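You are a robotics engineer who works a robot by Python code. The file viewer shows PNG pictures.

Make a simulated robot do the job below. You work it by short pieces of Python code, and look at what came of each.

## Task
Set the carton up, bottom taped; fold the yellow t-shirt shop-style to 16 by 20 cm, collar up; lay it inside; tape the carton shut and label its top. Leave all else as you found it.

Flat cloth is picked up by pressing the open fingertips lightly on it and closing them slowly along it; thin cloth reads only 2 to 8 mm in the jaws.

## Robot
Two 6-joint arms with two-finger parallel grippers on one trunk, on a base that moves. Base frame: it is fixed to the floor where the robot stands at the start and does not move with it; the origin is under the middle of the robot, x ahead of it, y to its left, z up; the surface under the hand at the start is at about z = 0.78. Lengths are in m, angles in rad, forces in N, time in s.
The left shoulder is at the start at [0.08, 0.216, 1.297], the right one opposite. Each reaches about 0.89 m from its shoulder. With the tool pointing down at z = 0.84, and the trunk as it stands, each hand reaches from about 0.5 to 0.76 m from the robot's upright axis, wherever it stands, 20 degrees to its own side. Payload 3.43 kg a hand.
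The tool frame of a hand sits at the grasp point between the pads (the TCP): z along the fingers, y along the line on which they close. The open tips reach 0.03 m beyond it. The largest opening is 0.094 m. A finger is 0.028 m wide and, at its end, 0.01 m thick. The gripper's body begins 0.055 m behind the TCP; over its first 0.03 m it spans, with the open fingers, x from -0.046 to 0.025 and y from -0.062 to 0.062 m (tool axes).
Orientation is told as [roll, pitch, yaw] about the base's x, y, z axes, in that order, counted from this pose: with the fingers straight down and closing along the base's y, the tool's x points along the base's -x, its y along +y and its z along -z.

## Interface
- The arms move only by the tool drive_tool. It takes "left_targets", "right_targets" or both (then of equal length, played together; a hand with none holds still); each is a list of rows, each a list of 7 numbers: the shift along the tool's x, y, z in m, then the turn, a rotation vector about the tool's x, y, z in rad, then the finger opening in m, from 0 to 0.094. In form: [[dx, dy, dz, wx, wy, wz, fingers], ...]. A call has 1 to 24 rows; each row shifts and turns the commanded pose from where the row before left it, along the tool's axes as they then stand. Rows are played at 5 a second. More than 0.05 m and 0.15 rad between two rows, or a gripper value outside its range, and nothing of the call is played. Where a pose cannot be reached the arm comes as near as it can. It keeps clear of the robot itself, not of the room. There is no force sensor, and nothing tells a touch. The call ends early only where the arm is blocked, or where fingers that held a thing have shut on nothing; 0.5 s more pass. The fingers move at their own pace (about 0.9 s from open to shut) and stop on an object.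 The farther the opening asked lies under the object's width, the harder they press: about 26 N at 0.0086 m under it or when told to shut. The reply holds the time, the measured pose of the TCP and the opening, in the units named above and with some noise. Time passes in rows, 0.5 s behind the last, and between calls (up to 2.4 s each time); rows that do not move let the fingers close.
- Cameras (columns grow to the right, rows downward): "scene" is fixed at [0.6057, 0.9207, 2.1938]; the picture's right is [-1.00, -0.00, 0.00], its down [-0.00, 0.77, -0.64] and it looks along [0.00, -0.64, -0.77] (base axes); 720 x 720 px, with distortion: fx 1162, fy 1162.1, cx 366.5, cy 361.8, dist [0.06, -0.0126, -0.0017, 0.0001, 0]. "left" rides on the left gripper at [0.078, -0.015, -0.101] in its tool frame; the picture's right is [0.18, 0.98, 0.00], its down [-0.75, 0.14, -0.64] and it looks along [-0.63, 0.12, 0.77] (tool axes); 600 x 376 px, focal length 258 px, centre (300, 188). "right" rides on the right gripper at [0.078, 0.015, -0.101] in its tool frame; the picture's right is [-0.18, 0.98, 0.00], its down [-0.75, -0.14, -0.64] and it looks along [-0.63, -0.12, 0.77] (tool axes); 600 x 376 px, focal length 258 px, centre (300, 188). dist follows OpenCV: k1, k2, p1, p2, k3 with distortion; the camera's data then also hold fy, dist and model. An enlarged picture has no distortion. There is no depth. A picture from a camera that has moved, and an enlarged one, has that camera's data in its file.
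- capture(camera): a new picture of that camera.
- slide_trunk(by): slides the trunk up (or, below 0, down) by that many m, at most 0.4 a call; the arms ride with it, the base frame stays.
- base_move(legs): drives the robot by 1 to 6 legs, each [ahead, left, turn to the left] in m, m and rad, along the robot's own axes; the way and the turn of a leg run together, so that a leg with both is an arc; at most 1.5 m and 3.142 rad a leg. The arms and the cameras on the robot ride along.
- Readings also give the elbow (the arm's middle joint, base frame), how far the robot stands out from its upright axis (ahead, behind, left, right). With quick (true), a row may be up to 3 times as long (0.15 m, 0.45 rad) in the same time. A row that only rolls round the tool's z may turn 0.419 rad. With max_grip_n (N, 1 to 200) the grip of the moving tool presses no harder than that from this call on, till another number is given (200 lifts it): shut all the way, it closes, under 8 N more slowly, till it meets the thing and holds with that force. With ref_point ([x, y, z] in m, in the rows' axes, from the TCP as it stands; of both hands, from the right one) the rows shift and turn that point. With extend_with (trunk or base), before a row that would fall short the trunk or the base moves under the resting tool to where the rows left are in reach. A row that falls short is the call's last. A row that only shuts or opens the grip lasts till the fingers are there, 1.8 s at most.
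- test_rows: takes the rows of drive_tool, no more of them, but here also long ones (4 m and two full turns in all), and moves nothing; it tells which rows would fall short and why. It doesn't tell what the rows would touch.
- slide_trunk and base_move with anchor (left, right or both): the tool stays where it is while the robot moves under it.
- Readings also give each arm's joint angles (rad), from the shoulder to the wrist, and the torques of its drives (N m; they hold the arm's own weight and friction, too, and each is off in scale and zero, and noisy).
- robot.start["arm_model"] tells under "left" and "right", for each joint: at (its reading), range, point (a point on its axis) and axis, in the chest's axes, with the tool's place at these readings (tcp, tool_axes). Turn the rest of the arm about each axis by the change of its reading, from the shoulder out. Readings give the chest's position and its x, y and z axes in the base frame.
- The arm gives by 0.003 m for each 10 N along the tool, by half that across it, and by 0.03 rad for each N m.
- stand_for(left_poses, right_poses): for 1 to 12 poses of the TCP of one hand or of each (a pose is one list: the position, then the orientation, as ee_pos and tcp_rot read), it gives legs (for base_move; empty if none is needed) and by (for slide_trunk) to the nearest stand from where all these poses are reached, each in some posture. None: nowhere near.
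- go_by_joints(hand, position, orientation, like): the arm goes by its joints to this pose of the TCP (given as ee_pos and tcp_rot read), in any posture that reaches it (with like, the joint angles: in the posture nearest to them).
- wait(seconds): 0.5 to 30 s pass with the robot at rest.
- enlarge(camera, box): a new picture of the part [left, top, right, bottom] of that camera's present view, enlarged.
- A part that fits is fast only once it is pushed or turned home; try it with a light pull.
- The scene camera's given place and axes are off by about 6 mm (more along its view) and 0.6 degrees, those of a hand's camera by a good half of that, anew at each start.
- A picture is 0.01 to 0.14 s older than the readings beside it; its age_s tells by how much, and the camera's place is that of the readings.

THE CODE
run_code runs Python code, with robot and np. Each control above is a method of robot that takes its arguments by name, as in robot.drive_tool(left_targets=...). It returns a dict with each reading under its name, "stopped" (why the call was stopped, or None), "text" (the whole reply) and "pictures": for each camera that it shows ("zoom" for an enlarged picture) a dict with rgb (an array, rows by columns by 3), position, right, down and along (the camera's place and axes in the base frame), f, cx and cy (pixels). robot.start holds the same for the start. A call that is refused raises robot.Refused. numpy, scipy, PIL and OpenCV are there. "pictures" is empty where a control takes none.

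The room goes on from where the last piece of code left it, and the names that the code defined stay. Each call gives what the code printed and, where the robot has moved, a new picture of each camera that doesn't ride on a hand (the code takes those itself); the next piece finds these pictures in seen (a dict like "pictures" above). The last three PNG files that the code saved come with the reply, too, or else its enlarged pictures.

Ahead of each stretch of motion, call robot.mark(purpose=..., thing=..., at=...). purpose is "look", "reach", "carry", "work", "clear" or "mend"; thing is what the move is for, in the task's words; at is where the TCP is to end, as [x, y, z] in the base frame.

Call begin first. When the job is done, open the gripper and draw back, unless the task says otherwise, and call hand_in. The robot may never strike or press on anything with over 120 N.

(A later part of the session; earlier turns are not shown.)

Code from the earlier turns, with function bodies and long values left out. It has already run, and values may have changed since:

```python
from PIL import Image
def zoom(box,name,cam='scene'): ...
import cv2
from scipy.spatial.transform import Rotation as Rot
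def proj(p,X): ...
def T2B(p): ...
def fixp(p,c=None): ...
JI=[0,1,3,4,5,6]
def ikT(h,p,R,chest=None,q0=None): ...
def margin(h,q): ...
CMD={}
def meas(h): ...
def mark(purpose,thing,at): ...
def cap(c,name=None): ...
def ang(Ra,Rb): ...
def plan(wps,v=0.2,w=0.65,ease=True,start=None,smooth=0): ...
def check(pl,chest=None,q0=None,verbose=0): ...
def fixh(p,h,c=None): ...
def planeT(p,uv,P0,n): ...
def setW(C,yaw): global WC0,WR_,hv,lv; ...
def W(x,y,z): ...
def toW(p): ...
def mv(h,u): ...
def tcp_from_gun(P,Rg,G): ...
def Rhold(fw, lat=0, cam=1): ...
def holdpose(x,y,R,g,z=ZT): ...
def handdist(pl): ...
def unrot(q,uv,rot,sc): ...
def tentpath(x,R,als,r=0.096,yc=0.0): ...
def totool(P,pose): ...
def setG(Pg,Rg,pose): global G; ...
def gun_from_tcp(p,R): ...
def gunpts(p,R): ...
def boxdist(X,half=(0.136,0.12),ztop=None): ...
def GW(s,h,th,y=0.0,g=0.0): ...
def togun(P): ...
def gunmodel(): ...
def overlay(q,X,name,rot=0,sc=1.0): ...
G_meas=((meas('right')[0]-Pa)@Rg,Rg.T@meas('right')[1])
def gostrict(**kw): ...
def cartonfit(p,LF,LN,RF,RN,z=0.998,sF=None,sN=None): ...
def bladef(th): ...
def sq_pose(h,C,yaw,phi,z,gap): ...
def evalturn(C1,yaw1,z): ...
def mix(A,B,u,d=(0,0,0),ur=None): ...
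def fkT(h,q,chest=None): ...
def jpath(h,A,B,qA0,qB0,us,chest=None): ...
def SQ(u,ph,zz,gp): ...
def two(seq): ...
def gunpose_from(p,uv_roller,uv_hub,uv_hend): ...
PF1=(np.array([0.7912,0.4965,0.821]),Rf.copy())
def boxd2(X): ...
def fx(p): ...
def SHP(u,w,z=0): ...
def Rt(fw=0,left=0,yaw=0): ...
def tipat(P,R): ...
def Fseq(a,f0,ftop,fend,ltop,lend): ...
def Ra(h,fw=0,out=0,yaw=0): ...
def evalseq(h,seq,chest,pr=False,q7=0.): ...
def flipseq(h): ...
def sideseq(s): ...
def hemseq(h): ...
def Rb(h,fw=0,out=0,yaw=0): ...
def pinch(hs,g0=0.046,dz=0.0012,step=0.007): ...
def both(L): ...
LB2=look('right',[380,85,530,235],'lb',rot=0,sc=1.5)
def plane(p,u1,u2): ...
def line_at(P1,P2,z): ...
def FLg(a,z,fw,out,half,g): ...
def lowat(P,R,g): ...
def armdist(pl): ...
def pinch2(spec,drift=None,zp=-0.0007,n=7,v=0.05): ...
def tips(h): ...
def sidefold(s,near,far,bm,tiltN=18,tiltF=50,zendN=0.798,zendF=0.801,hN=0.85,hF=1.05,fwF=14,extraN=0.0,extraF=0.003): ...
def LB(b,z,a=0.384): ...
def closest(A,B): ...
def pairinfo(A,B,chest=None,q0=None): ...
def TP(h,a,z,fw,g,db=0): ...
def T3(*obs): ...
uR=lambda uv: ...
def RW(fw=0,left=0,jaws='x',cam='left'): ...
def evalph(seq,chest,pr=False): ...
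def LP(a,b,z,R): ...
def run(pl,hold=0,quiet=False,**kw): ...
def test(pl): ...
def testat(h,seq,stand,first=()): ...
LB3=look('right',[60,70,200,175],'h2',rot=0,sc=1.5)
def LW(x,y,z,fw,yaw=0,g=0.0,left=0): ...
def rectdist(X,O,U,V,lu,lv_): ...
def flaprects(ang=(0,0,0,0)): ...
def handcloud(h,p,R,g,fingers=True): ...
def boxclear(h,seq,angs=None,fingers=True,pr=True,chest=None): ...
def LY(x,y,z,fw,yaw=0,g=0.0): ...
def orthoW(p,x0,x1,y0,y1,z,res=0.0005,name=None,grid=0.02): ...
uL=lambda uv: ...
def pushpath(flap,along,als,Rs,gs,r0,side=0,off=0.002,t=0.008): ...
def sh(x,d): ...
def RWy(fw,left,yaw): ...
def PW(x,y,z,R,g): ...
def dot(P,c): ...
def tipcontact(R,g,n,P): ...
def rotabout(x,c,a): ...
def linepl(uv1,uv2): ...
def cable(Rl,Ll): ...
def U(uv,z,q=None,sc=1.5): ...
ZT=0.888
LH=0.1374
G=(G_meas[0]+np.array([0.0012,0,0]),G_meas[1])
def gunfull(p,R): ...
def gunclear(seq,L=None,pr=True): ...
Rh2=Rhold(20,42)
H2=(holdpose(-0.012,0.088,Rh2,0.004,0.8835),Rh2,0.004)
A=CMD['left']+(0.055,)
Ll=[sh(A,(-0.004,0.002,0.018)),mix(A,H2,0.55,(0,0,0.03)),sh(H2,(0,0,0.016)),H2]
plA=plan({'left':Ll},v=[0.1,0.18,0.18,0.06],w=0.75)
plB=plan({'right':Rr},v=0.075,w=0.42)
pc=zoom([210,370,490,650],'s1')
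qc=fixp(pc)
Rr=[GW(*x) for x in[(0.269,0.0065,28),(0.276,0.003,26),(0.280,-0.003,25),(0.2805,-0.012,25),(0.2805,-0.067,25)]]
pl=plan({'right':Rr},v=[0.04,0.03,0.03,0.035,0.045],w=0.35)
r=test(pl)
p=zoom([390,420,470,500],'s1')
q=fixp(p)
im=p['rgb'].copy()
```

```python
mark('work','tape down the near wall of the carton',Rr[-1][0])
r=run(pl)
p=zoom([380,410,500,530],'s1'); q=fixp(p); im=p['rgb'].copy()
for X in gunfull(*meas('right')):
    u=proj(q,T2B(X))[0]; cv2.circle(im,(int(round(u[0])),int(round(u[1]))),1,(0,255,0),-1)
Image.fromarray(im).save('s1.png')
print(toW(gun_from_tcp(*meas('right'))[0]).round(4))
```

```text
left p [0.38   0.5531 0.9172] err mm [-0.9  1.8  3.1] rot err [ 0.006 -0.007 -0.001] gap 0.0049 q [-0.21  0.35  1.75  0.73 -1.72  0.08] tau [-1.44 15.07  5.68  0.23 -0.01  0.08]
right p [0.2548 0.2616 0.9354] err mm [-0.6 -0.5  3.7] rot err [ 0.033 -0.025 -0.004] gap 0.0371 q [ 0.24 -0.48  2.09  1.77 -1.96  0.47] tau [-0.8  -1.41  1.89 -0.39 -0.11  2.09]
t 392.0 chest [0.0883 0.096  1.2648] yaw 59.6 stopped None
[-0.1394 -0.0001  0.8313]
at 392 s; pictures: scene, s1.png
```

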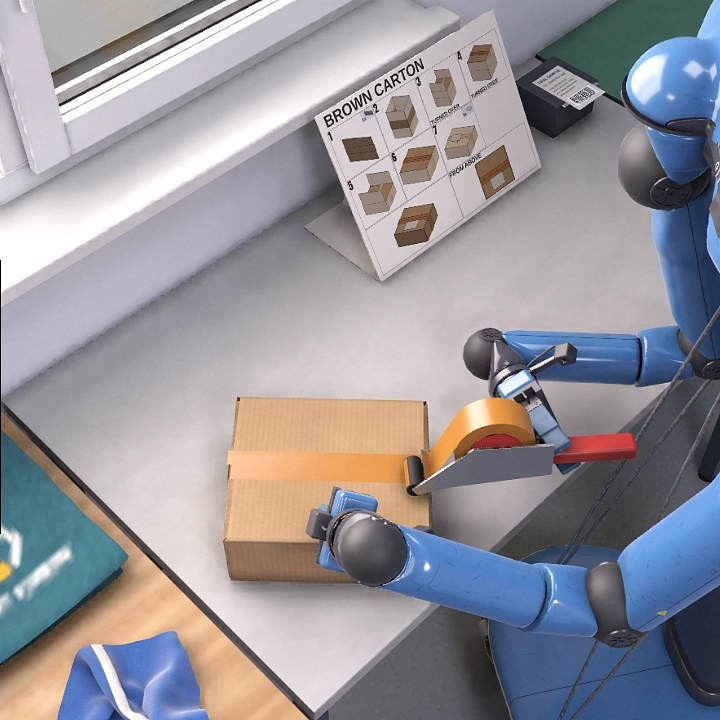

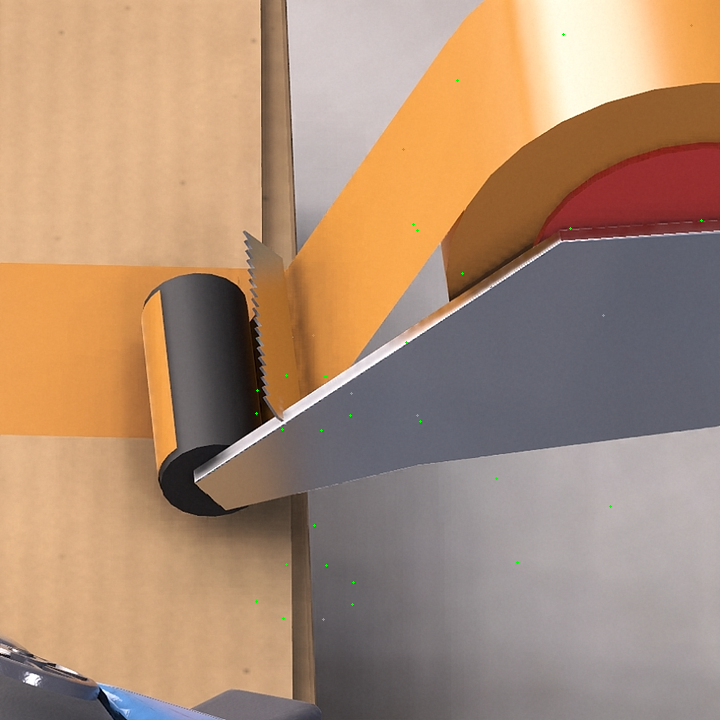

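```python
Rr=[GW(*x) for x in[(0.2805,-0.01,25),(0.278,0.010,26)]]
pl=plan({'right':Rr},v=[0.06,0.04],w=0.35); c=check(pl); assert c['right'][1]<0.002
mark('mend','tape gun: reseat it at the near edge',Rr[-1][0])
r=run(pl)
p=zoom([380,350,650,530],'s1'); q=fixp(p); im=p['rgb'].copy()
for X in gunfull(*meas('right')):
    u=proj(q,T2B(X))[0]; cv2.circle(im,(int(round(u[0])),int(round(u[1]))),1,(0,255,0),-1)
Image.fromarray(cv2.resize(im,None,fx=1.4,fy=1.4)).save('s1.png')
p2=zoom([390,420,470,500],'s2'); q2=fixp(p2); im=p2['rgb'].copy()
for X in gunfull(*meas('right')):
    u=proj(q2,T2B(X))[0]; cv2.circle(im,(int(round(u[0])),int(round(u[1]))),2,(0,255,0),-1)
Image.fromarray(im).save('s2.png')
qR=fixh(cap('right'),'right')
print(toW(gun_from_tcp(*meas('right'))[0]).round(4))
```

```text
check right rows 9 ikerr 0.0001 margin 0.06 dq 0.04 handzmin 0.8530 armzmin 0.856 q [ 0.24 -0.46  2.3   1.87 -1.89  0.77]
left p [0.3801 0.5531 0.9171] err mm [-0.9  1.8  3. ] rot err [ 0.003 -0.004 -0.001] gap 0.0047 q [-0.21  0.35  1.75  0.73 -1.72  0.08] tau [-1.65 15.26  4.9   0.13  0.19  0.01]
right p [0.2583 0.2654 1.0122] err mm [-0.2  0.1  0.7] rot err [-0.008  0.011 -0.001] gap 0.0265 q [ 0.24 -0.47  2.3   1.87 -1.88  0.78] tau [-0.45  1.06  5.76  1.16  0.28 -0.48]
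t 394.3 chest [0.0887 0.0965 1.2648] yaw 59.6 stopped None
[-0.1422  0.0004  0.8967]
at 394 s; pictures: scene, s1.png, s2.png, right.png
```

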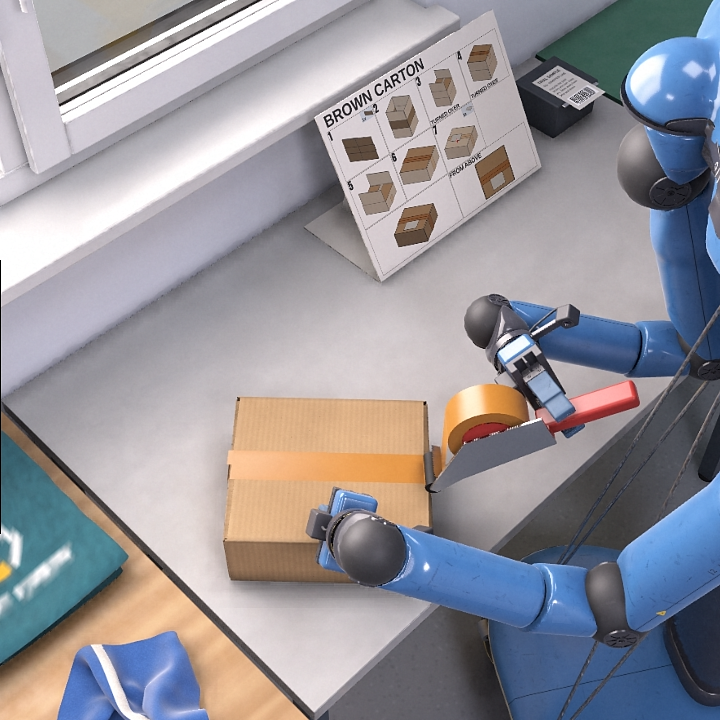

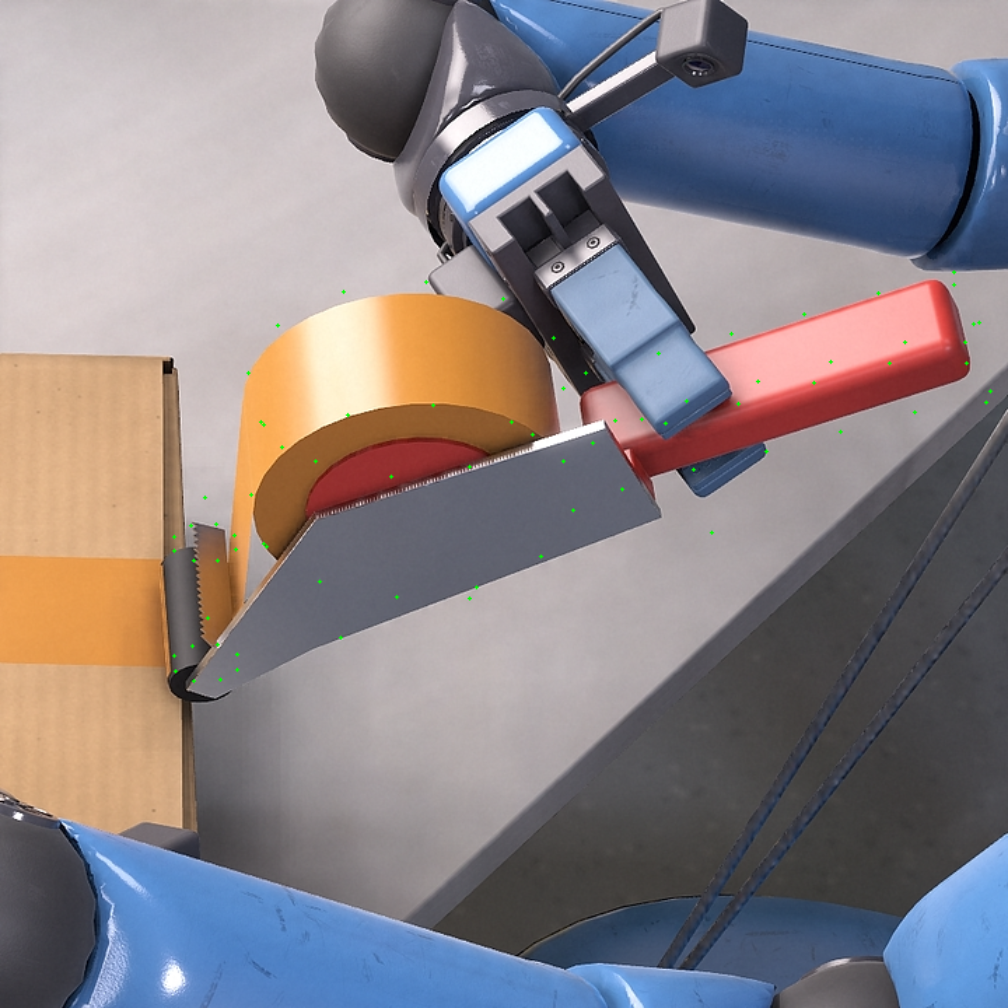

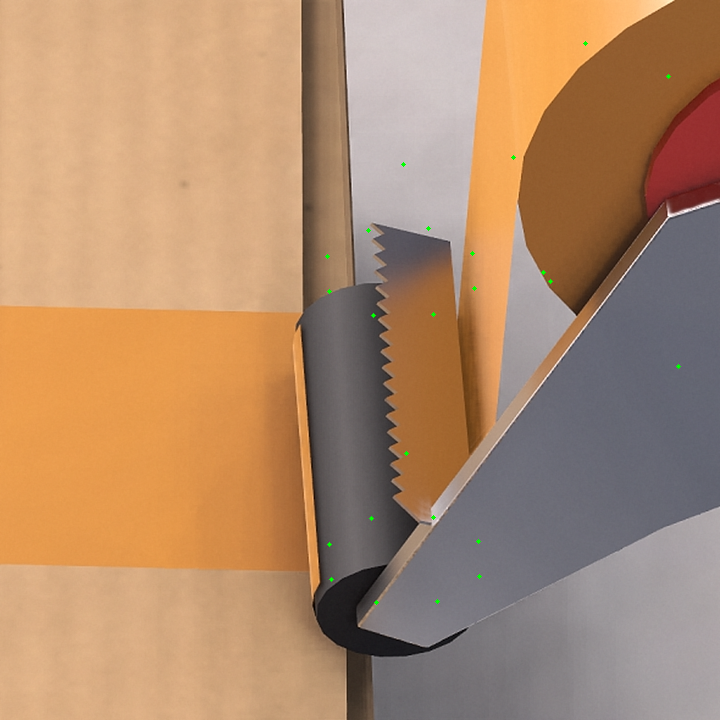

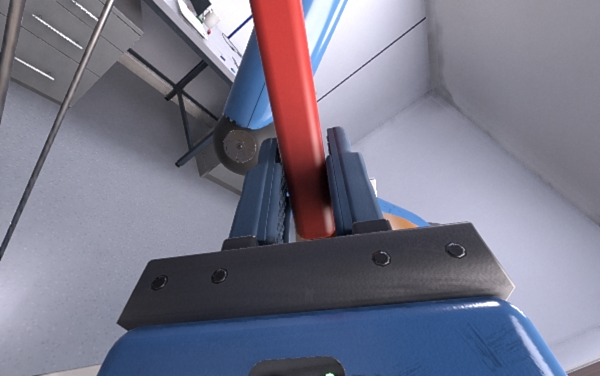

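```python
from scipy.optimize import least_squares
# gun-frame features from the earlier close view (same camera box), lateral places known
pprev=(np.array([0.2764,0.2842,1.023]),GW(0.262,0.007,31)[1]); Pp,Rp_=gun_from_tcp(*pprev)
def togun(q,uv,zl,P,Rg): return Rg.T@(np.ravel(planeT(q,uv,P+Rg[:,2]*zl,Rg[:,2]))-P)
F={'roller':((279,541),(390,611),-0.025),'blade far':((266,154),(372,224),0.025),'plate corner':((497,162),(668,215),-0.0285),'tip1':((243,554),(358,627),-0.0285),'tip2':((318,577),(428,649),-0.0285)}
g0={k:togun(q2,v[0],v[2],Pp,Rp_) for k,v in F.items()}
for k in g0: print(k,g0[k].round(4))
off=g0['roller']*[1,1,0]
P1,R1=gun_from_tcp(*meas('right'))
def res(x,pr=False):
    Rr_=Rot.from_rotvec([0,x[0],x[1]]).as_matrix(); piv=G[0]; out=[]
    for k,v in F.items():
        X=P1+R1@(piv+Rr_@(g0[k]-off-piv)+np.array([x[2],0,x[3]])); out+=list(proj(q2,T2B(X))[0]-v[1])
    return np.r_[out,x[1]*300,x[3]*1500]
s_=least_squares(res,np.zeros(4)); print(np.degrees(s_.x[:2]).round(2),s_.x[2:].round(4),s_.fun.round(1))
x=s_.x; Rr_=Rot.from_rotvec([0,x[0],x[1]]).as_matrix(); Pn=P1+R1@(G[0]+Rr_@(-G[0])+np.array([x[2],0,x[3]])); Rn=R1@Rr_
print('roller now',toW(Pn).round(4),'axle',(WR_.T@Rn[:,2]).round(3))
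```

```text
roller [ 0.0012  0.0011 -0.025 ]
blade far [-0.0115  0.0278  0.025 ]
plate corner [-0.0741  0.0735 -0.0285]
tip1 [ 0.0051  0.0051 -0.0285]
tip2 [-0.0018 -0.0056 -0.0285]
[3.84 0.14] [0.0049 0.0006] [ 0.6  1.3 -0.5  0.4  0.   0.9 -0.8 -2.   0.8 -0.4  0.7  0.8]
roller now [-0.1386  0.0126  0.8954] axle [ 0.059 -0.998 -0.033]
at 394 s; pictures: none, as the robot has not moved
```

```python
pm,Rm=meas('right'); G=(Rn.T@(pm-Pn),Rn.T@Rm); print(G[0].round(4))
Rr=[GW(*x) for x in[(0.284,0.011,26),(0.290,0.003,26),(0.290,-0.006,26),(0.286,-0.011,26),(0.2812,-0.013,26)]]
pl=plan({'right':Rr},v=[0.04,0.04,0.04,0.03,0.02],w=0.3); c=check(pl)
Rr2=[GW(0.2812,-0.064,26)]
pl2=plan({'right':Rr2},v=0.04,start={'right':Rr[-1]}); plt_={'right':pl['right']+pl2['right']}; c=check(plt_); r=test(plt_); gunclear(plt_['right'][::3],H2)
```

```text
[-0.1957  0.0331  0.0111]
check right rows 8 ikerr 0.0001 margin 0.13 dq 0.04 handzmin 0.9075 armzmin 0.882 q [ 0.27 -0.53  2.29  1.81 -1.88  0.69]
check right rows 16 ikerr 0.0001 margin 0.09 dq 0.04 handzmin 0.8565 armzmin 0.862 q [ 0.27 -0.53  2.13  1.75 -1.91  0.52]
TEST every row is in reach
0 roller [-0.14   0.008  0.897] zmin 0.886 box -0.002 Lhand 0.103 Larm 0.150 stay 0.044 amax 0.44 elbz 0.93 e0.000 m0.13
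1 roller [-0.153 -0.     0.887] zmin 0.876 box 0.004 Lhand 0.113 Larm 0.151 stay 0.028 amax 0.43 elbz 0.94 e0.000 m0.13
2 roller [-0.145  0.     0.876] zmin 0.864 box -0.003 Lhand 0.109 Larm 0.150 stay 0.033 amax 0.43 elbz 0.93 e0.000 m0.13
3 roller [-0.144  0.     0.864] zmin 0.853 box -0.005 Lhand 0.108 Larm 0.150 stay 0.033 amax 0.43 elbz 0.93 e0.000 m0.12
4 roller [-0.144  0.     0.842] zmin 0.831 box -0.005 Lhand 0.111 Larm 0.151 stay 0.029 amax 0.43 elbz 0.93 e0.000 m0.10
5 roller [-0.144  0.     0.824] zmin 0.813 box -0.005 Lhand 0.112 Larm 0.151 stay 0.025 amax 0.43 elbz 0.93 e0.000 m0.09
at 394 s; pictures: scene
```

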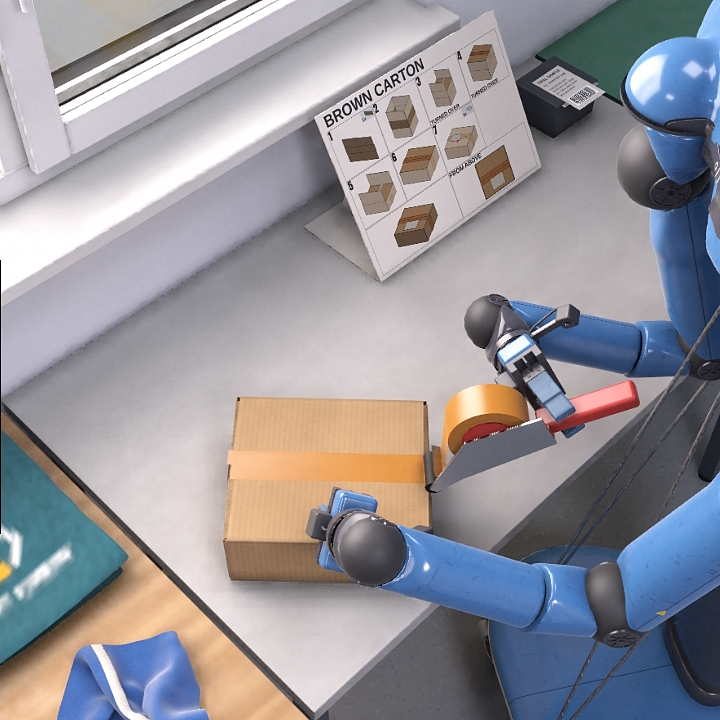

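```python
Rr=[GW(*x) for x in[(0.284,0.011,26),(0.290,0.003,26),(0.290,-0.008,26),(0.286,-0.014,26),(0.2812,-0.016,26)]]
pl=plan({'right':Rr},v=[0.04,0.04,0.04,0.03,0.02],w=0.3); c=check(pl); assert c['right'][1]<0.002
mark('work','tape down the near wall of the carton',GW(0.2812,-0.064,26)[0])
r=run(pl)
def gunview(box,name):
    p2=zoom(box,name); q2=fixp(p2); im=p2['rgb'].copy()
    for X in gunfull(*meas('right')):
        u=proj(q2,T2B(X))[0]; cv2.circle(im,(int(round(u[0])),int(round(u[1]))),2,(0,255,0),-1)
    Image.fromarray(im).save(name+'.png'); print(toW(gun_from_tcp(*meas('right'))[0]).round(4)); return q2
q2=gunview([395,430,485,520],'s2')
```

```text
check right rows 8 ikerr 0.0001 margin 0.12 dq 0.04 handzmin 0.9045 armzmin 0.882 q [ 0.27 -0.53  2.28  1.8  -1.88  0.68]
left p [0.3803 0.5531 0.9172] err mm [-0.6  1.9  3.1] rot err [ 0.003 -0.007 -0.002] gap 0.0049 q [-0.21  0.35  1.75  0.73 -1.72  0.08] tau [-0.67 14.51  5.65  0.16  0.02  0.04]
right p [0.2512 0.26   0.9886] err mm [-1.4 -0.6  1. ] rot err [-0.015  0.013 -0.   ] gap 0.0265 q [ 0.26 -0.54  2.29  1.81 -1.88  0.7 ] tau [-0.24  1.54  5.63  0.98  0.78 -1.17]
t 396.2 chest [0.0885 0.0963 1.2648] yaw 59.6 stopped None
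[-0.1475  0.0004  0.8698]
at 396 s; pictures: scene, s2.png
```

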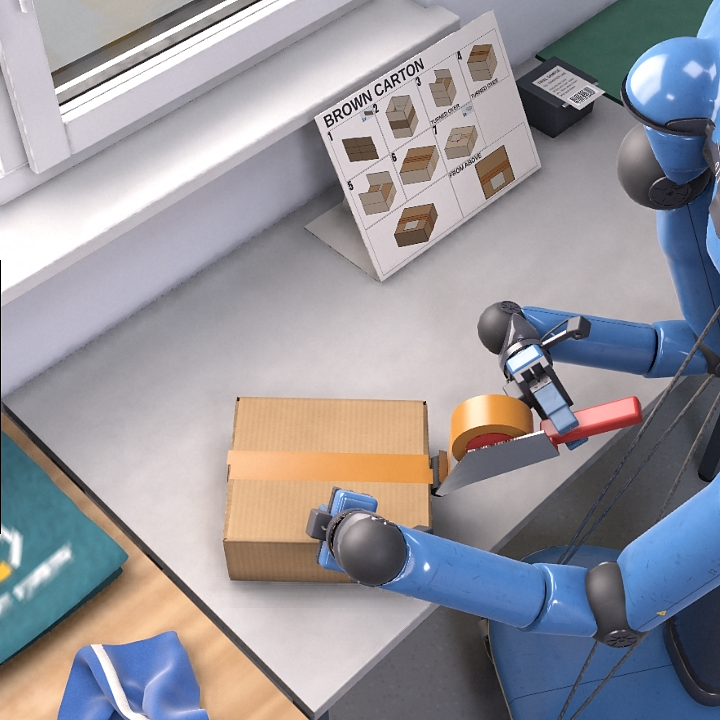

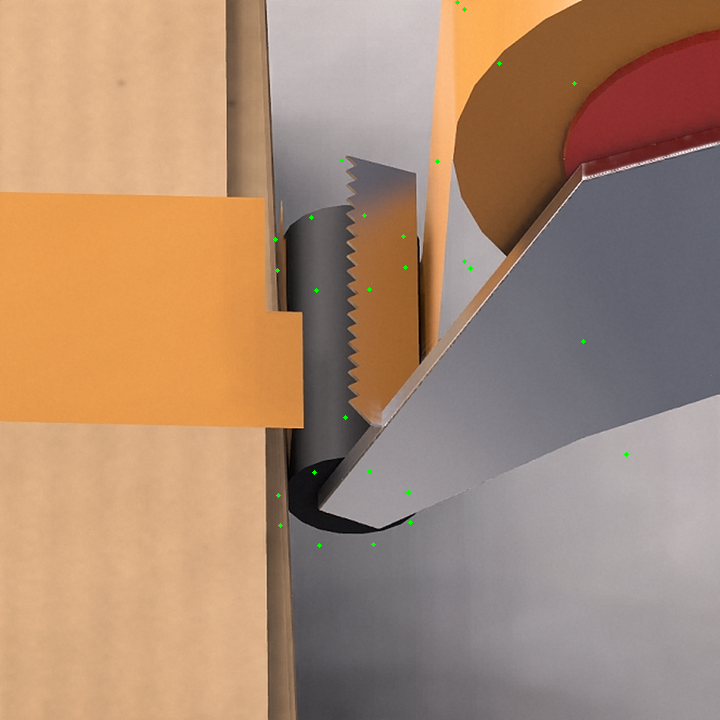

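```python
pl=plan({'right':[GW(0.2812,-0.066,26)]},v=0.04); c=check(pl); assert c['right'][1]<0.002
r=run(pl)
q2=gunview([400,440,490,530],'s2')
```

```text
check right rows 8 ikerr 0.0001 margin 0.09 dq 0.03 handzmin 0.8545 armzmin 0.860 q [ 0.27 -0.53  2.12  1.75 -1.91  0.52]
left p [0.3805 0.5533 0.9172] err mm [-0.4  2.   3.1] rot err [ 0.005 -0.008  0.   ] gap 0.0047 q [-0.21  0.35  1.75  0.73 -1.72  0.08] tau [-1.09 14.45  5.23  0.15 -0.09  0.02]
right p [0.2512 0.2601 0.9389] err mm [-1.4 -0.4  1.3] rot err [-0.012  0.01  -0.002] gap 0.0265 q [ 0.26 -0.53  2.13  1.75 -1.91  0.53] tau [-0.6   1.81  5.47  1.17  0.34 -1.11]
t 398.3 chest [0.0887 0.0965 1.2648] yaw 59.6 stopped None
[-0.1469  0.0003  0.8208]
at 398 s; pictures: scene, s2.png
```

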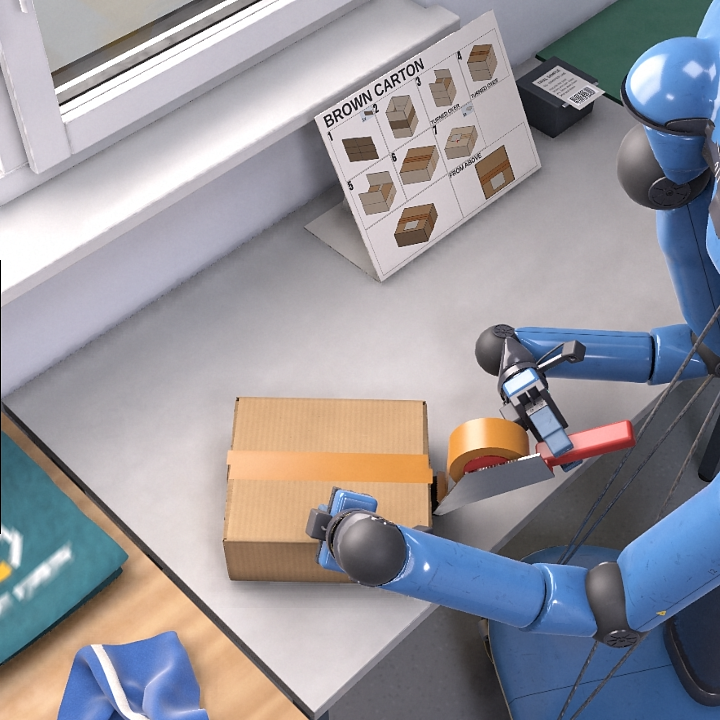

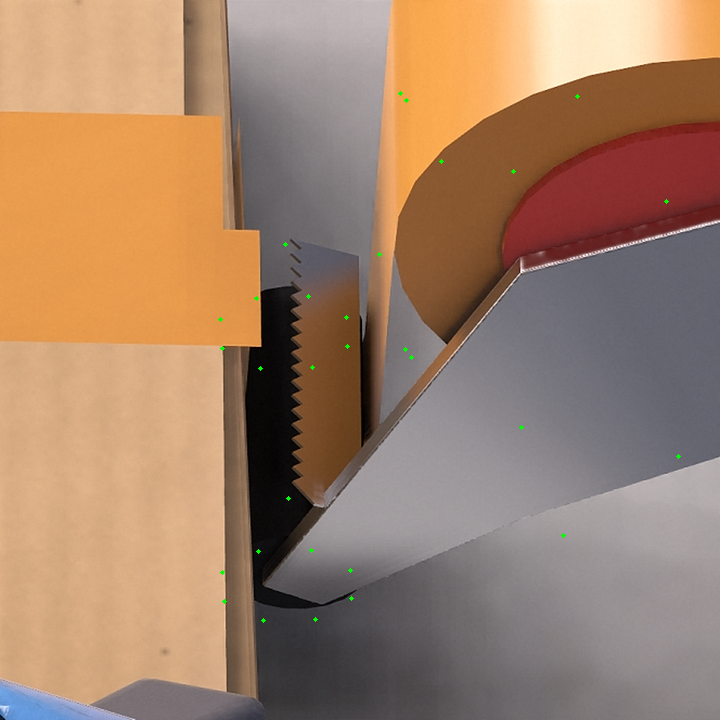

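```python
Rr=[GW(0.2822,-0.062,40),GW(0.2828,-0.060,55),GW(0.2828,-0.060,57),GW(0.296,-0.056,57),GW(0.315,-0.045,57)]
pl=plan({'right':Rr},v=[0.15,0.15,0.03,0.06,0.09],w=[0.5,0.45,0.15,0.5,0.5]); c=check(pl); r=test(pl); gunclear(pl['right'][::2],H2)
assert c['right'][1]<0.002 and 'every row' in r['text']
mark('work','cut the tape',Rr[2][0])
r=run(pl)
q2=gunview([405,425,505,525],'s2')
```

```text
check right rows 10 ikerr 0.0001 margin 0.11 dq 0.14 handzmin 0.8600 armzmin 0.865 q [ 0.26 -0.46  2.27  1.93 -1.7   1.26]
TEST every row is in reach
0 roller [-0.143  0.     0.822] zmin 0.811 box -0.006 Lhand 0.110 Larm 0.151 stay 0.035 amax 0.44 elbz 0.93 e0.000 m0.11
1 roller [-0.145 -0.     0.826] zmin 0.814 box -0.005 Lhand 0.104 Larm 0.151 stay 0.078 amax 0.45 elbz 0.92 e0.000 m0.18
2 roller [-0.144  0.     0.826] zmin 0.814 box -0.005 Lhand 0.090 Larm 0.151 stay 0.124 amax 0.47 elbz 0.92 e0.000 m0.25
3 roller [-0.145  0.     0.828] zmin 0.816 box -0.007 Lhand 0.083 Larm 0.152 stay 0.154 amax 0.48 elbz 0.91 e0.000 m0.30
4 roller [-0.17   0.     0.839] zmin 0.827 box 0.018 Lhand 0.095 Larm 0.153 stay 0.133 amax 0.46 elbz 0.92 e0.000 m0.30
left p [0.3808 0.5537 0.9169] err mm [-0.2  2.4  2.8] rot err [ 0.003 -0.009 -0.   ] gap 0.0045 q [-0.21  0.35  1.75  0.73 -1.72  0.08] tau [-0.83 14.11  5.46 -0.09 -0.21  0.14]
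right p [0.2873 0.2951 1.0263] err mm [ 0.5 -0.1  1.1] rot err [ 0.004 -0.002 -0.005] gap 0.0265 q [ 0.26 -0.46  2.27  1.93 -1.7   1.26] tau [-0.84  1.89  5.62  1.26  0.14 -0.46]
t 400.6 chest [0.0891 0.0968 1.2648] yaw 59.6 stopped None
[-0.1766 -0.0006  0.8444]
at 401 s; pictures: scene, s2.png
```

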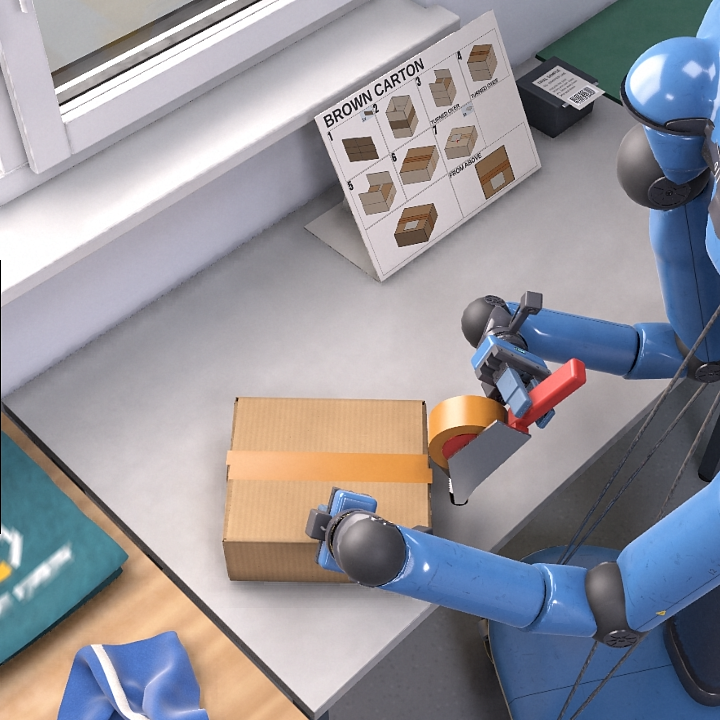

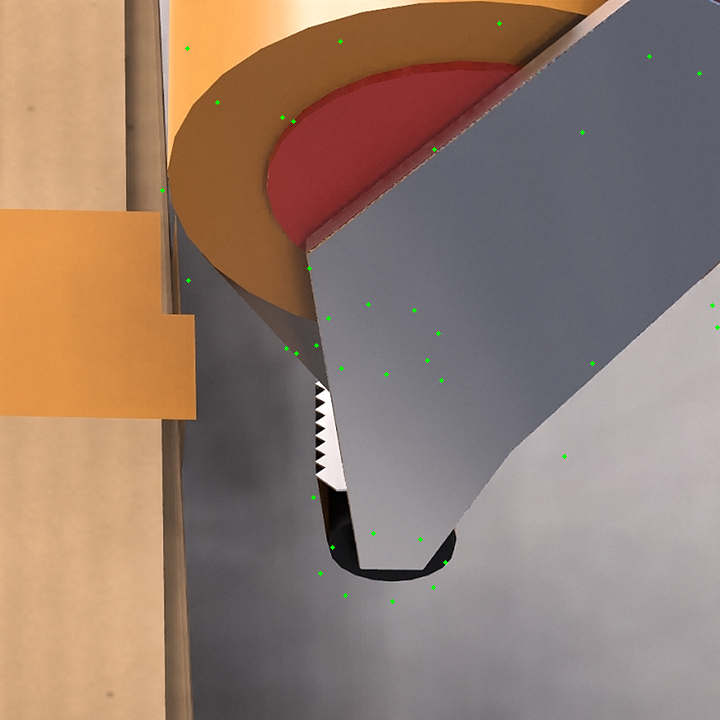

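```python
pl_=zoom([510,45,620,155],'s1'); ql_=fixp(pl_)
pc_=zoom([380,110,545,275],'s2')
pt=zoom([215,435,255,505],'s3')
```

```text
at 401 s; pictures: s1.png, s2.png, s3.png
```

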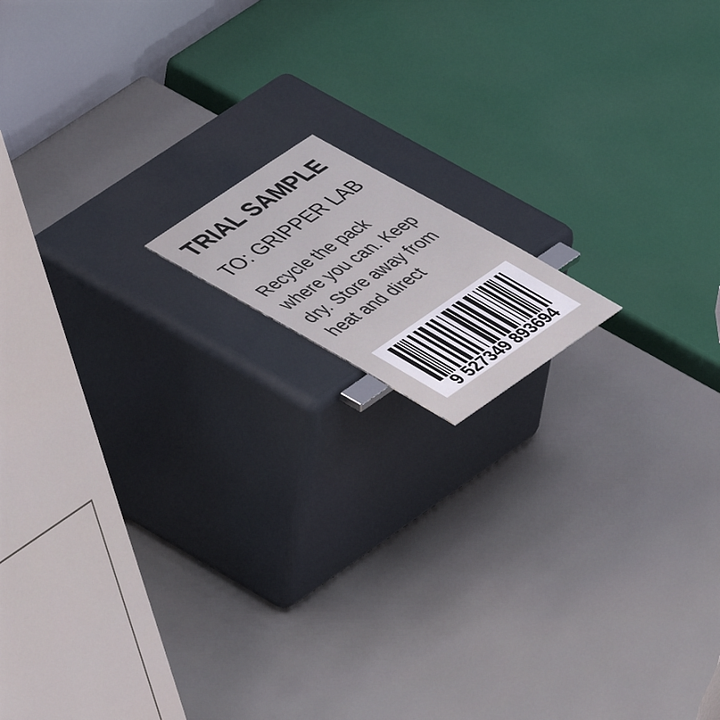

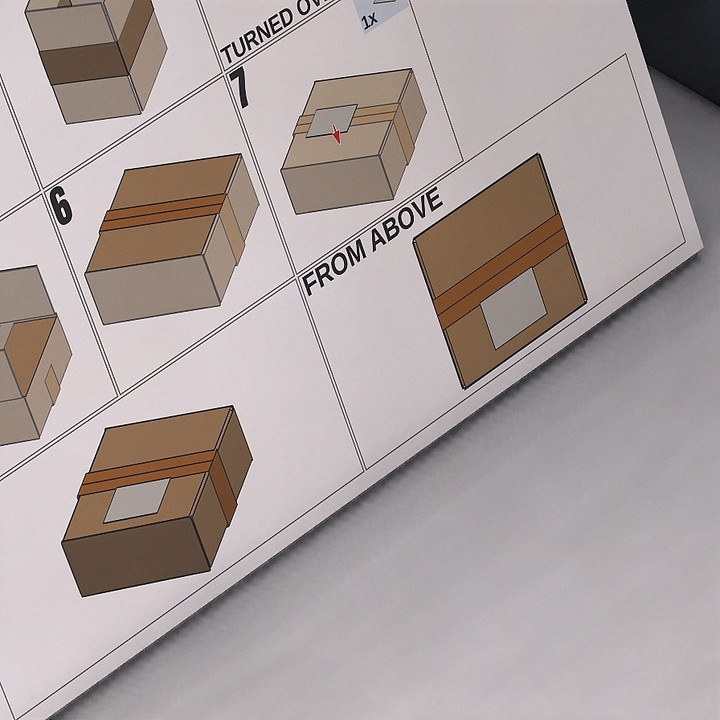

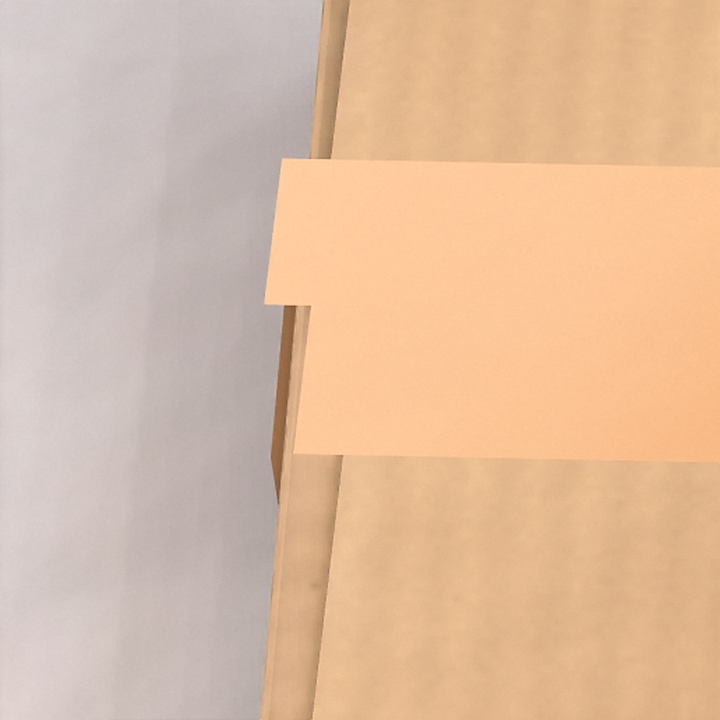

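```python
u3=lambda uv:(LB3,unrot(LB3,uv,0,1.5)); u2=lambda uv:(LB2,unrot(LB2,uv,0,1.5))
LC={}
for nm,a,b in[('LT',(145,245),(463,441)),('RT',(313,134),(231,242)),('RB',(622,308),(399,161)),('LB',(456,425),(651,408))]:
    X,e=T3((ql_,a),u3(b)); LC[nm]=X; print(nm,X,e,'in LB2',(proj(LB2,T2B(X))[0]*1.5).round(0))
print('bar L',T3((ql_,(360,404)),u3((645,440))),'bar R',T3((ql_,(580,253)),u3((320,134))))
print('box FL top',T3((ql_,(312,405)),u3((650,468))),'box FR bottom',T3((ql_,(540,440)),u3((535,0))),'box FL bottom',T3((ql_,(285,612)),u3((797,303))))
print('size',np.linalg.norm(LC['LT']-LC['RT']),np.linalg.norm(LC['LB']-LC['RB']),np.linalg.norm(LC['LT']-LC['LB']),np.linalg.norm(LC['RT']-LC['RB']))
Image.fromarray(cv2.resize(LB2['rgb'],None,fx=1.5,fy=1.5)).save('h1.png')
```

```text
LT [ 0.8708 -0.3941  0.8561] [0.0001 0.0001] in LB2 [590. 215.]
RT [ 0.8726 -0.4695  0.8563] [0.0002 0.0002] in LB2 [535. 394.]
RB [ 0.7591 -0.4727  0.8549] [0. 0.] in LB2 [247. 500.]
LB [ 0.7569 -0.3971  0.8551] [0.0003 0.0003] in LB2 [256. 334.]
bar L (array([ 0.7817, -0.3852,  0.8532]), array([0.0009, 0.0009])) bar R (array([ 0.7837, -0.4839,  0.8539]), array([0.0009, 0.0009]))
box FL top (array([ 0.7911, -0.3754,  0.8536]), array([0.0002, 0.0002])) box FR bottom (array([ 0.7825, -0.4798,  0.7887]), array([0.0022, 0.0022])) box FL bottom (array([ 0.7903, -0.3763,  0.7809]), array([0.0006, 0.0006]))
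size 0.07542174752682408 0.07563226824576928 0.11394388970015022 0.11355373177487392
at 401 s; pictures: h1.png
```

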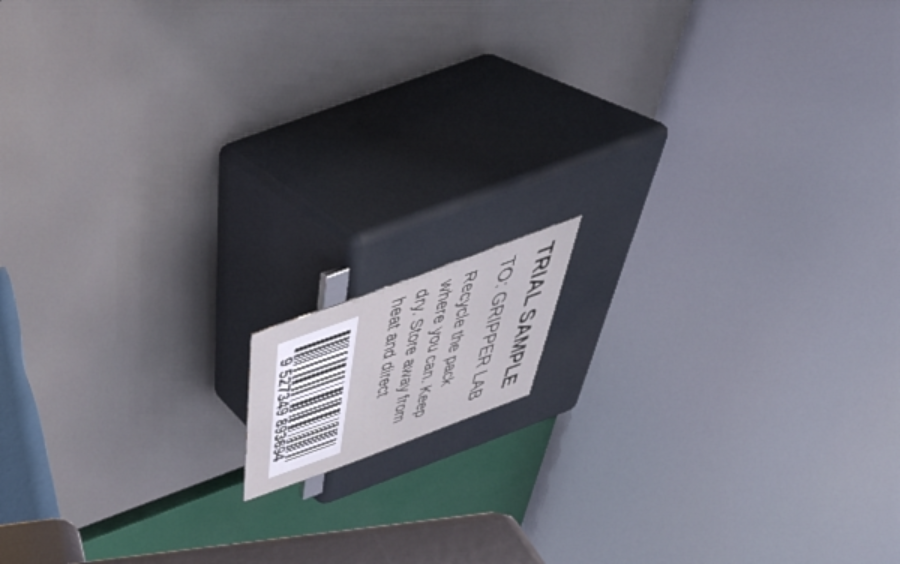

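```python
P0g,R0g=PF1[0]-PF1[1]@G_meas[1].T@G_meas[0],PF1[1]@G_meas[1].T
print(P0g.round(4),R0g.round(3))
PB=tcp_from_gun(P0g,R0g,G)+(0.0,); A=CMD['right']+(0.0,); print(PB[0].round(4),np.degrees(ang(A[1],PB[1])))
Bh=(PB[0]+[0,0,0.03],PB[1],0.0)
Rr=[GW(0.318,0.0,57,-0.02),mix(A,Bh,0.22,(0.02,-0.05,0.07),0.16),mix(A,Bh,0.5,(0.02,-0.06,0.085),0.5),mix(A,Bh,0.8,(0.01,-0.035,0.06),0.85),(Bh[0]+[0,0,0.005],Bh[1],0.0)]
AL=CMD['left']+(0.004,); RLv=Rhold(8,32); BL=PW(-0.165,0.175,0.96,RLv,0.004)
Ll=[sh(AL,(-0.003,0.012,0.03)),mix(AL,BL,0.6,(0,0,0.012)),BL,BL,BL]
plA=plan({'right':Rr,'left':Ll},v=[0.14,0.22,0.22,0.22,0.17],w=0.65,smooth=1); c=check(plA); r=test(plA); gunclear(plA['right'],plA['left'])
CAM={'left':(np.array([0.078,-0.015,-0.101]),np.array([[0.18,0.98,0],[-0.75,0.14,-0.64],[-0.63,0.12,0.77]])),'right':(np.array([0.078,0.015,-0.101]),np.array([[-0.18,0.98,0],[-0.75,-0.14,-0.64],[-0.63,-0.12,0.77]]))}
def seeat(h,x,X): o,M=CAM[h]; d=M@(x[1].T@(X-x[0])-o); return (np.array([300,188])+258*d[:2]/d[2]).round(0) if d[2]>0 else None
print('near tab in left cam',seeat('left',BL,W(-0.137,0,0.84)))
for k,x in enumerate(plA['right']):
    cw=toW(x[0]+x[1]@CAM['right'][0])
    if cw[0]>0.15: print(k,cw.round(2),seeat('right',x,W(0.137,0,0.84)))
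```

```text
[0.7956 0.3016 0.8093] [[ 0.192  0.981 -0.   ]
 [-0.981  0.192  0.002]
 [ 0.002  0.     1.   ]]
[0.7905 0.5001 0.8201] 107.94695240950962
check right rows 20 ikerr 0.0001 margin 0.03 dq 0.19 handzmin 0.8221 armzmin 0.856 q [ 0.39  0.84  0.83  0.33 -1.51  2.04]
check left rows 20 ikerr 0.1338 margin 0.00 dq 0.11 handzmin 0.8910 armzmin 0.968 q [ 0.02  0.24  2.32  0.89 -2.01  0.4 ]
TEST left hand would fall short: row 5, 6, 7, 8, 9, 10 (row 5: joint 5 at its end (1 is at the shoulder); short by 0.028 m and 0.052 rad; the last pose is in reach with the trunk moved by 0.15 m; with extend_with the robot looks for a place from which the rows are in reach)
right hand would fall short: row 3, 4, 5, 6, 7 (row 3: the arm would meet the robot's body; short by 0.026 m and 0.07 rad; another posture of the arm reaches the last pose; with extend_with the robot looks for a place from which the rows are in reach)
0 roller [-0.179 -0.007  0.859] zmin 0.847 box 0.027 Lhand 0.106 Larm 0.162 stay 0.128 amax 0.46 elbz 0.92 e0.000 m0.25
1 roller [-0.174 -0.02   0.876] zmin 0.864 box 0.024 Lhand 0.115 Larm 0.179 stay 0.135 amax 0.47 elbz 0.92 e0.000 m0.22
2 roller [-0.161 -0.055  0.879] zmin 0.866 box 0.011 Lhand 0.140 Larm 0.209 stay 0.160 amax 0.50 elbz 0.91 e0.000 m0.20
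3 roller [-0.141 -0.1    0.874] zmin 0.858 box -0.011 Lhand 0.178 Larm 0.243 stay 0.197 amax 0.54 elbz 0.91 e0.000 m0.16
4 roller [-0.121 -0.142  0.868] zmin 0.850 box -0.008 Lhand 0.208 Larm 0.269 stay 0.231 amax 0.57 elbz 0.90 e0.000 m0.12
5 roller [-0.107 -0.18   0.863] zmin 0.844 box 0.018 Lhand 0.221 Larm 0.283 stay 0.258 amax 0.60 elbz 0.90 e0.000 m0.10
6 roller [-0.096 -0.213  0.861] zmin 0.839 box 0.044 Lhand 0.224 Larm 0.297 stay 0.284 amax 0.62 elbz 0.90 e0.000 m0.09
7 roller [-0.086 -0.243  0.862] zmin 0.838 box 0.061 Lhand 0.231 Larm 0.319 stay 0.310 amax 0.64 elbz 0.90 e0.000 m0.07
8 roller [-0.076 -0.273  0.865] zmin 0.839 box 0.077 Lhand 0.246 Larm 0.347 stay 0.336 amax 0.66 elbz 0.91 e0.000 m0.05
9 roller [-0.065 -0.298  0.869] zmin 0.841 box 0.088 Lhand 0.268 Larm 0.378 stay 0.364 amax 0.68 elbz 0.91 e0.000 m0.04
10 roller [-0.052 -0.318  0.87 ] zmin 0.841 box 0.089 Lhand 0.292 Larm 0.407 stay 0.392 amax 0.71 elbz 0.92 e0.000 m0.03
11 roller [-0.038 -0.334  0.872] zmin 0.842 box 0.080 Lhand 0.318 Larm 0.436 stay 0.419 amax 0.73 elbz 0.93 e0.000 m0.03
12 roller [-0.022 -0.348  0.875] zmin 0.845 box 0.075 Lhand 0.350 Larm 0.469 stay 0.445 amax 0.76 elbz 0.94 e0.000 m0.04
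13 roller [-0.006 -0.359  0.88 ] zmin 0.850 box 0.074 Lhand 0.382 Larm 0.501 stay 0.471 amax 0.78 elbz 0.95 e0.000 m0.06
14 roller [ 0.01  -0.366  0.885] zmin 0.855 box 0.054 Lhand 0.415 Larm 0.535 stay 0.493 amax 0.80 elbz 0.96 e0.000 m0.08
15 roller [ 0.031 -0.368  0.878] zmin 0.848 box 0.050 Lhand 0.440 Larm 0.561 stay 0.511 amax 0.82 elbz 0.98 e0.000 m0.15
16 roller [ 0.052 -0.369  0.868] zmin 0.839 box 0.069 Lhand 0.456 Larm 0.580 stay 0.528 amax 0.84 elbz 0.99 e0.000 m0.22
17 roller [ 0.073 -0.37   0.859] zmin 0.830 box 0.090 Lhand 0.473 Larm 0.597 stay 0.545 amax 0.86 elbz 1.01 e0.000 m0.31
18 roller [ 0.091 -0.369  0.852] zmin 0.823 box 0.093 Lhand 0.490 Larm 0.612 stay 0.559 amax 0.88 elbz 1.03 e0.000 m0.41
19 roller [ 0.106 -0.368  0.844] zmin 0.816 box 0.098 Lhand 0.503 Larm 0.625 stay 0.570 amax 0.89 elbz 1.05 e0.000 m0.50
near tab in left cam [228.  57.]
15 [ 0.17 -0.21  1.05] [134. -39.]
16 [ 0.2  -0.21  1.03] [ 68. -42.]
17 [ 0.23 -0.21  1.01] [-11. -36.]
18 [ 0.26 -0.2   0.99] [-97. -20.]
19 [ 0.28 -0.2   0.98] [-160.   -3.]
at 401 s; pictures: scene
```

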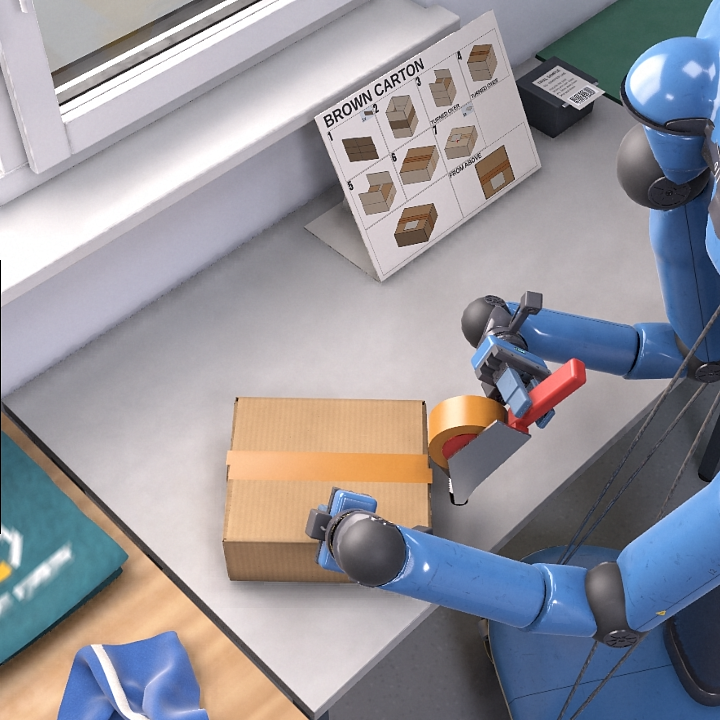

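```python
best=[]
for x in(-0.10,-0.13,-0.16,-0.19):
  for y in(0.13,0.17,0.21):
    for z in(0.92,0.95):
      for fw in(20,30,40,50):
        for lat in(25,42,55):
            X=PW(x,y,z,Rhold(fw,lat),0.004); u=seeat('left',X,W(-0.137,0,0.83)); cw=toW(X[0]+X[1]@CAM['left'][0])
            if u is None or u[1]<15 or u[0]<20 or cw[0]>-0.21: continue
            qq,e,J=ikT('left',X[0],X[1])
            if e<0.001 and margin('left',qq)>0.1: best.append((np.linalg.norm(X[0]-AL[0])+0.15*ang(X[1],AL[1]),x,y,z,fw,lat,u,qq[JI].round(2),cw.round(2)))
best.sort(key=lambda t:t[0])
for b in best[:6]: print(b)
M1=GW(0.27,0.075,62,-0.02); M2=GW(0.15,0.08,76,-0.03)
Rr=[GW(0.316,0.012,57,-0.005),M1,M2,mix(M2,Bh,0.5,(0.0,0,0.04),0.35),mix(M2,Bh,0.85,(0.0,0.0,0.045),0.7),(Bh[0]+[0,0,0.005],Bh[1],0.0)]
plR=plan({'right':Rr},v=[0.14,0.2,0.22,0.22,0.22,0.17],w=0.65,smooth=1); c=check(plR); gunclear(plR['right'][::2],BL)
for k,x in enumerate(plR['right']):
    cw=toW(x[0]+x[1]@CAM['right'][0])
    if cw[0]>0.15: print(k,cw.round(2),seeat('right',x,W(0.137,0,0.84)))
```

```text
(np.float64(0.1989580226330375), -0.16, 0.13, 0.92, 30, 42, array([257.,  36.]), array([-0.04, -0.1 ,  2.38,  0.79, -1.83, -0.  ]), array([-0.28,  0.2 ,  0.98]))
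(np.float64(0.20603440162843756), -0.16, 0.13, 0.95, 30, 42, array([277.,  19.]), array([-0.04, -0.04,  2.44,  0.81, -1.91,  0.08]), array([-0.28,  0.2 ,  1.01]))
(np.float64(0.20915566110574899), -0.16, 0.13, 0.92, 30, 55, array([293.,  42.]), array([ 0.08, -0.07,  2.24,  1.05, -1.84, -0.1 ]), array([-0.27,  0.22,  0.96]))
(np.float64(0.21375754416384604), -0.16, 0.17, 0.92, 30, 42, array([229.,  25.]), array([ 0.11, -0.07,  2.35,  0.86, -1.9 , -0.08]), array([-0.28,  0.24,  0.98]))
(np.float64(0.21558832479498247), -0.16, 0.13, 0.95, 30, 55, array([316.,  27.]), array([ 0.08, -0.03,  2.3 ,  1.08, -1.89, -0.  ]), array([-0.27,  0.22,  0.99]))
(np.float64(0.22769264720191737), -0.19, 0.13, 0.92, 30, 42, array([265.,  63.]), array([-0.01, -0.18,  2.46,  0.8 , -1.84, -0.02]), array([-0.31,  0.2 ,  0.98]))
check right rows 23 ikerr 0.0000 margin 0.12 dq 0.15 handzmin 0.8221 armzmin 0.856 q [ 0.39  0.84  0.83  0.33 -1.51  2.04]
0 roller [-0.178 -0.002  0.86 ] zmin 0.848 box 0.026 Lhand 0.142 Larm 0.201 stay 0.128 amax 0.46 elbz 0.92 e0.000 m0.25
1 roller [-0.167 -0.008  0.911] zmin 0.899 box 0.026 Lhand 0.147 Larm 0.214 stay 0.154 amax 0.47 elbz 0.91 e0.000 m0.14
2 roller [-0.128 -0.019  0.957] zmin 0.945 box 0.057 Lhand 0.158 Larm 0.238 stay 0.221 amax 0.51 elbz 0.90 e0.000 m0.15
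3 roller [-0.07  -0.025  0.964] zmin 0.953 box 0.065 Lhand 0.172 Larm 0.261 stay 0.304 amax 0.57 elbz 0.91 e0.000 m0.34
4 roller [-0.013 -0.039  0.958] zmin 0.946 box 0.058 Lhand 0.205 Larm 0.297 stay 0.379 amax 0.63 elbz 0.92 e0.000 m0.51
5 roller [ 0.026 -0.117  0.918] zmin 0.900 box 0.012 Lhand 0.258 Larm 0.347 stay 0.429 amax 0.69 elbz 0.94 e0.000 m0.38
6 roller [ 0.059 -0.194  0.882] zmin 0.859 box 0.037 Lhand 0.313 Larm 0.403 stay 0.471 amax 0.75 elbz 0.95 e0.000 m0.29
7 roller [ 0.079 -0.258  0.86 ] zmin 0.833 box 0.063 Lhand 0.361 Larm 0.462 stay 0.502 amax 0.79 elbz 0.97 e0.000 m0.25
8 roller [ 0.094 -0.31   0.848] zmin 0.818 box 0.061 Lhand 0.417 Larm 0.524 stay 0.532 amax 0.82 elbz 0.99 e0.000 m0.26
9 roller [ 0.103 -0.346  0.843] zmin 0.813 box 0.072 Lhand 0.472 Larm 0.583 stay 0.556 amax 0.86 elbz 1.01 e0.000 m0.31
10 roller [ 0.103 -0.363  0.843] zmin 0.814 box 0.099 Lhand 0.489 Larm 0.613 stay 0.565 amax 0.87 elbz 1.03 e0.000 m0.40
11 roller [ 0.106 -0.368  0.844] zmin 0.816 box 0.098 Lhand 0.503 Larm 0.625 stay 0.570 amax 0.89 elbz 1.05 e0.000 m0.50
15 [ 0.15 -0.23  1.11] [266. 135.]
16 [ 0.18 -0.23  1.09] [234. 108.]
17 [ 0.2  -0.23  1.08] [196.  82.]
18 [ 0.22 -0.22  1.06] [150.  58.]
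19 [ 0.24 -0.22  1.04] [94. 35.]
20 [ 0.25 -0.21  1.01] [18. 14.]
21 [ 0.27 -0.21  0.99] [-80.   2.]
22 [ 0.28 -0.2   0.98] [-160.   -3.]
at 401 s; pictures: none, as the robot has not moved
```

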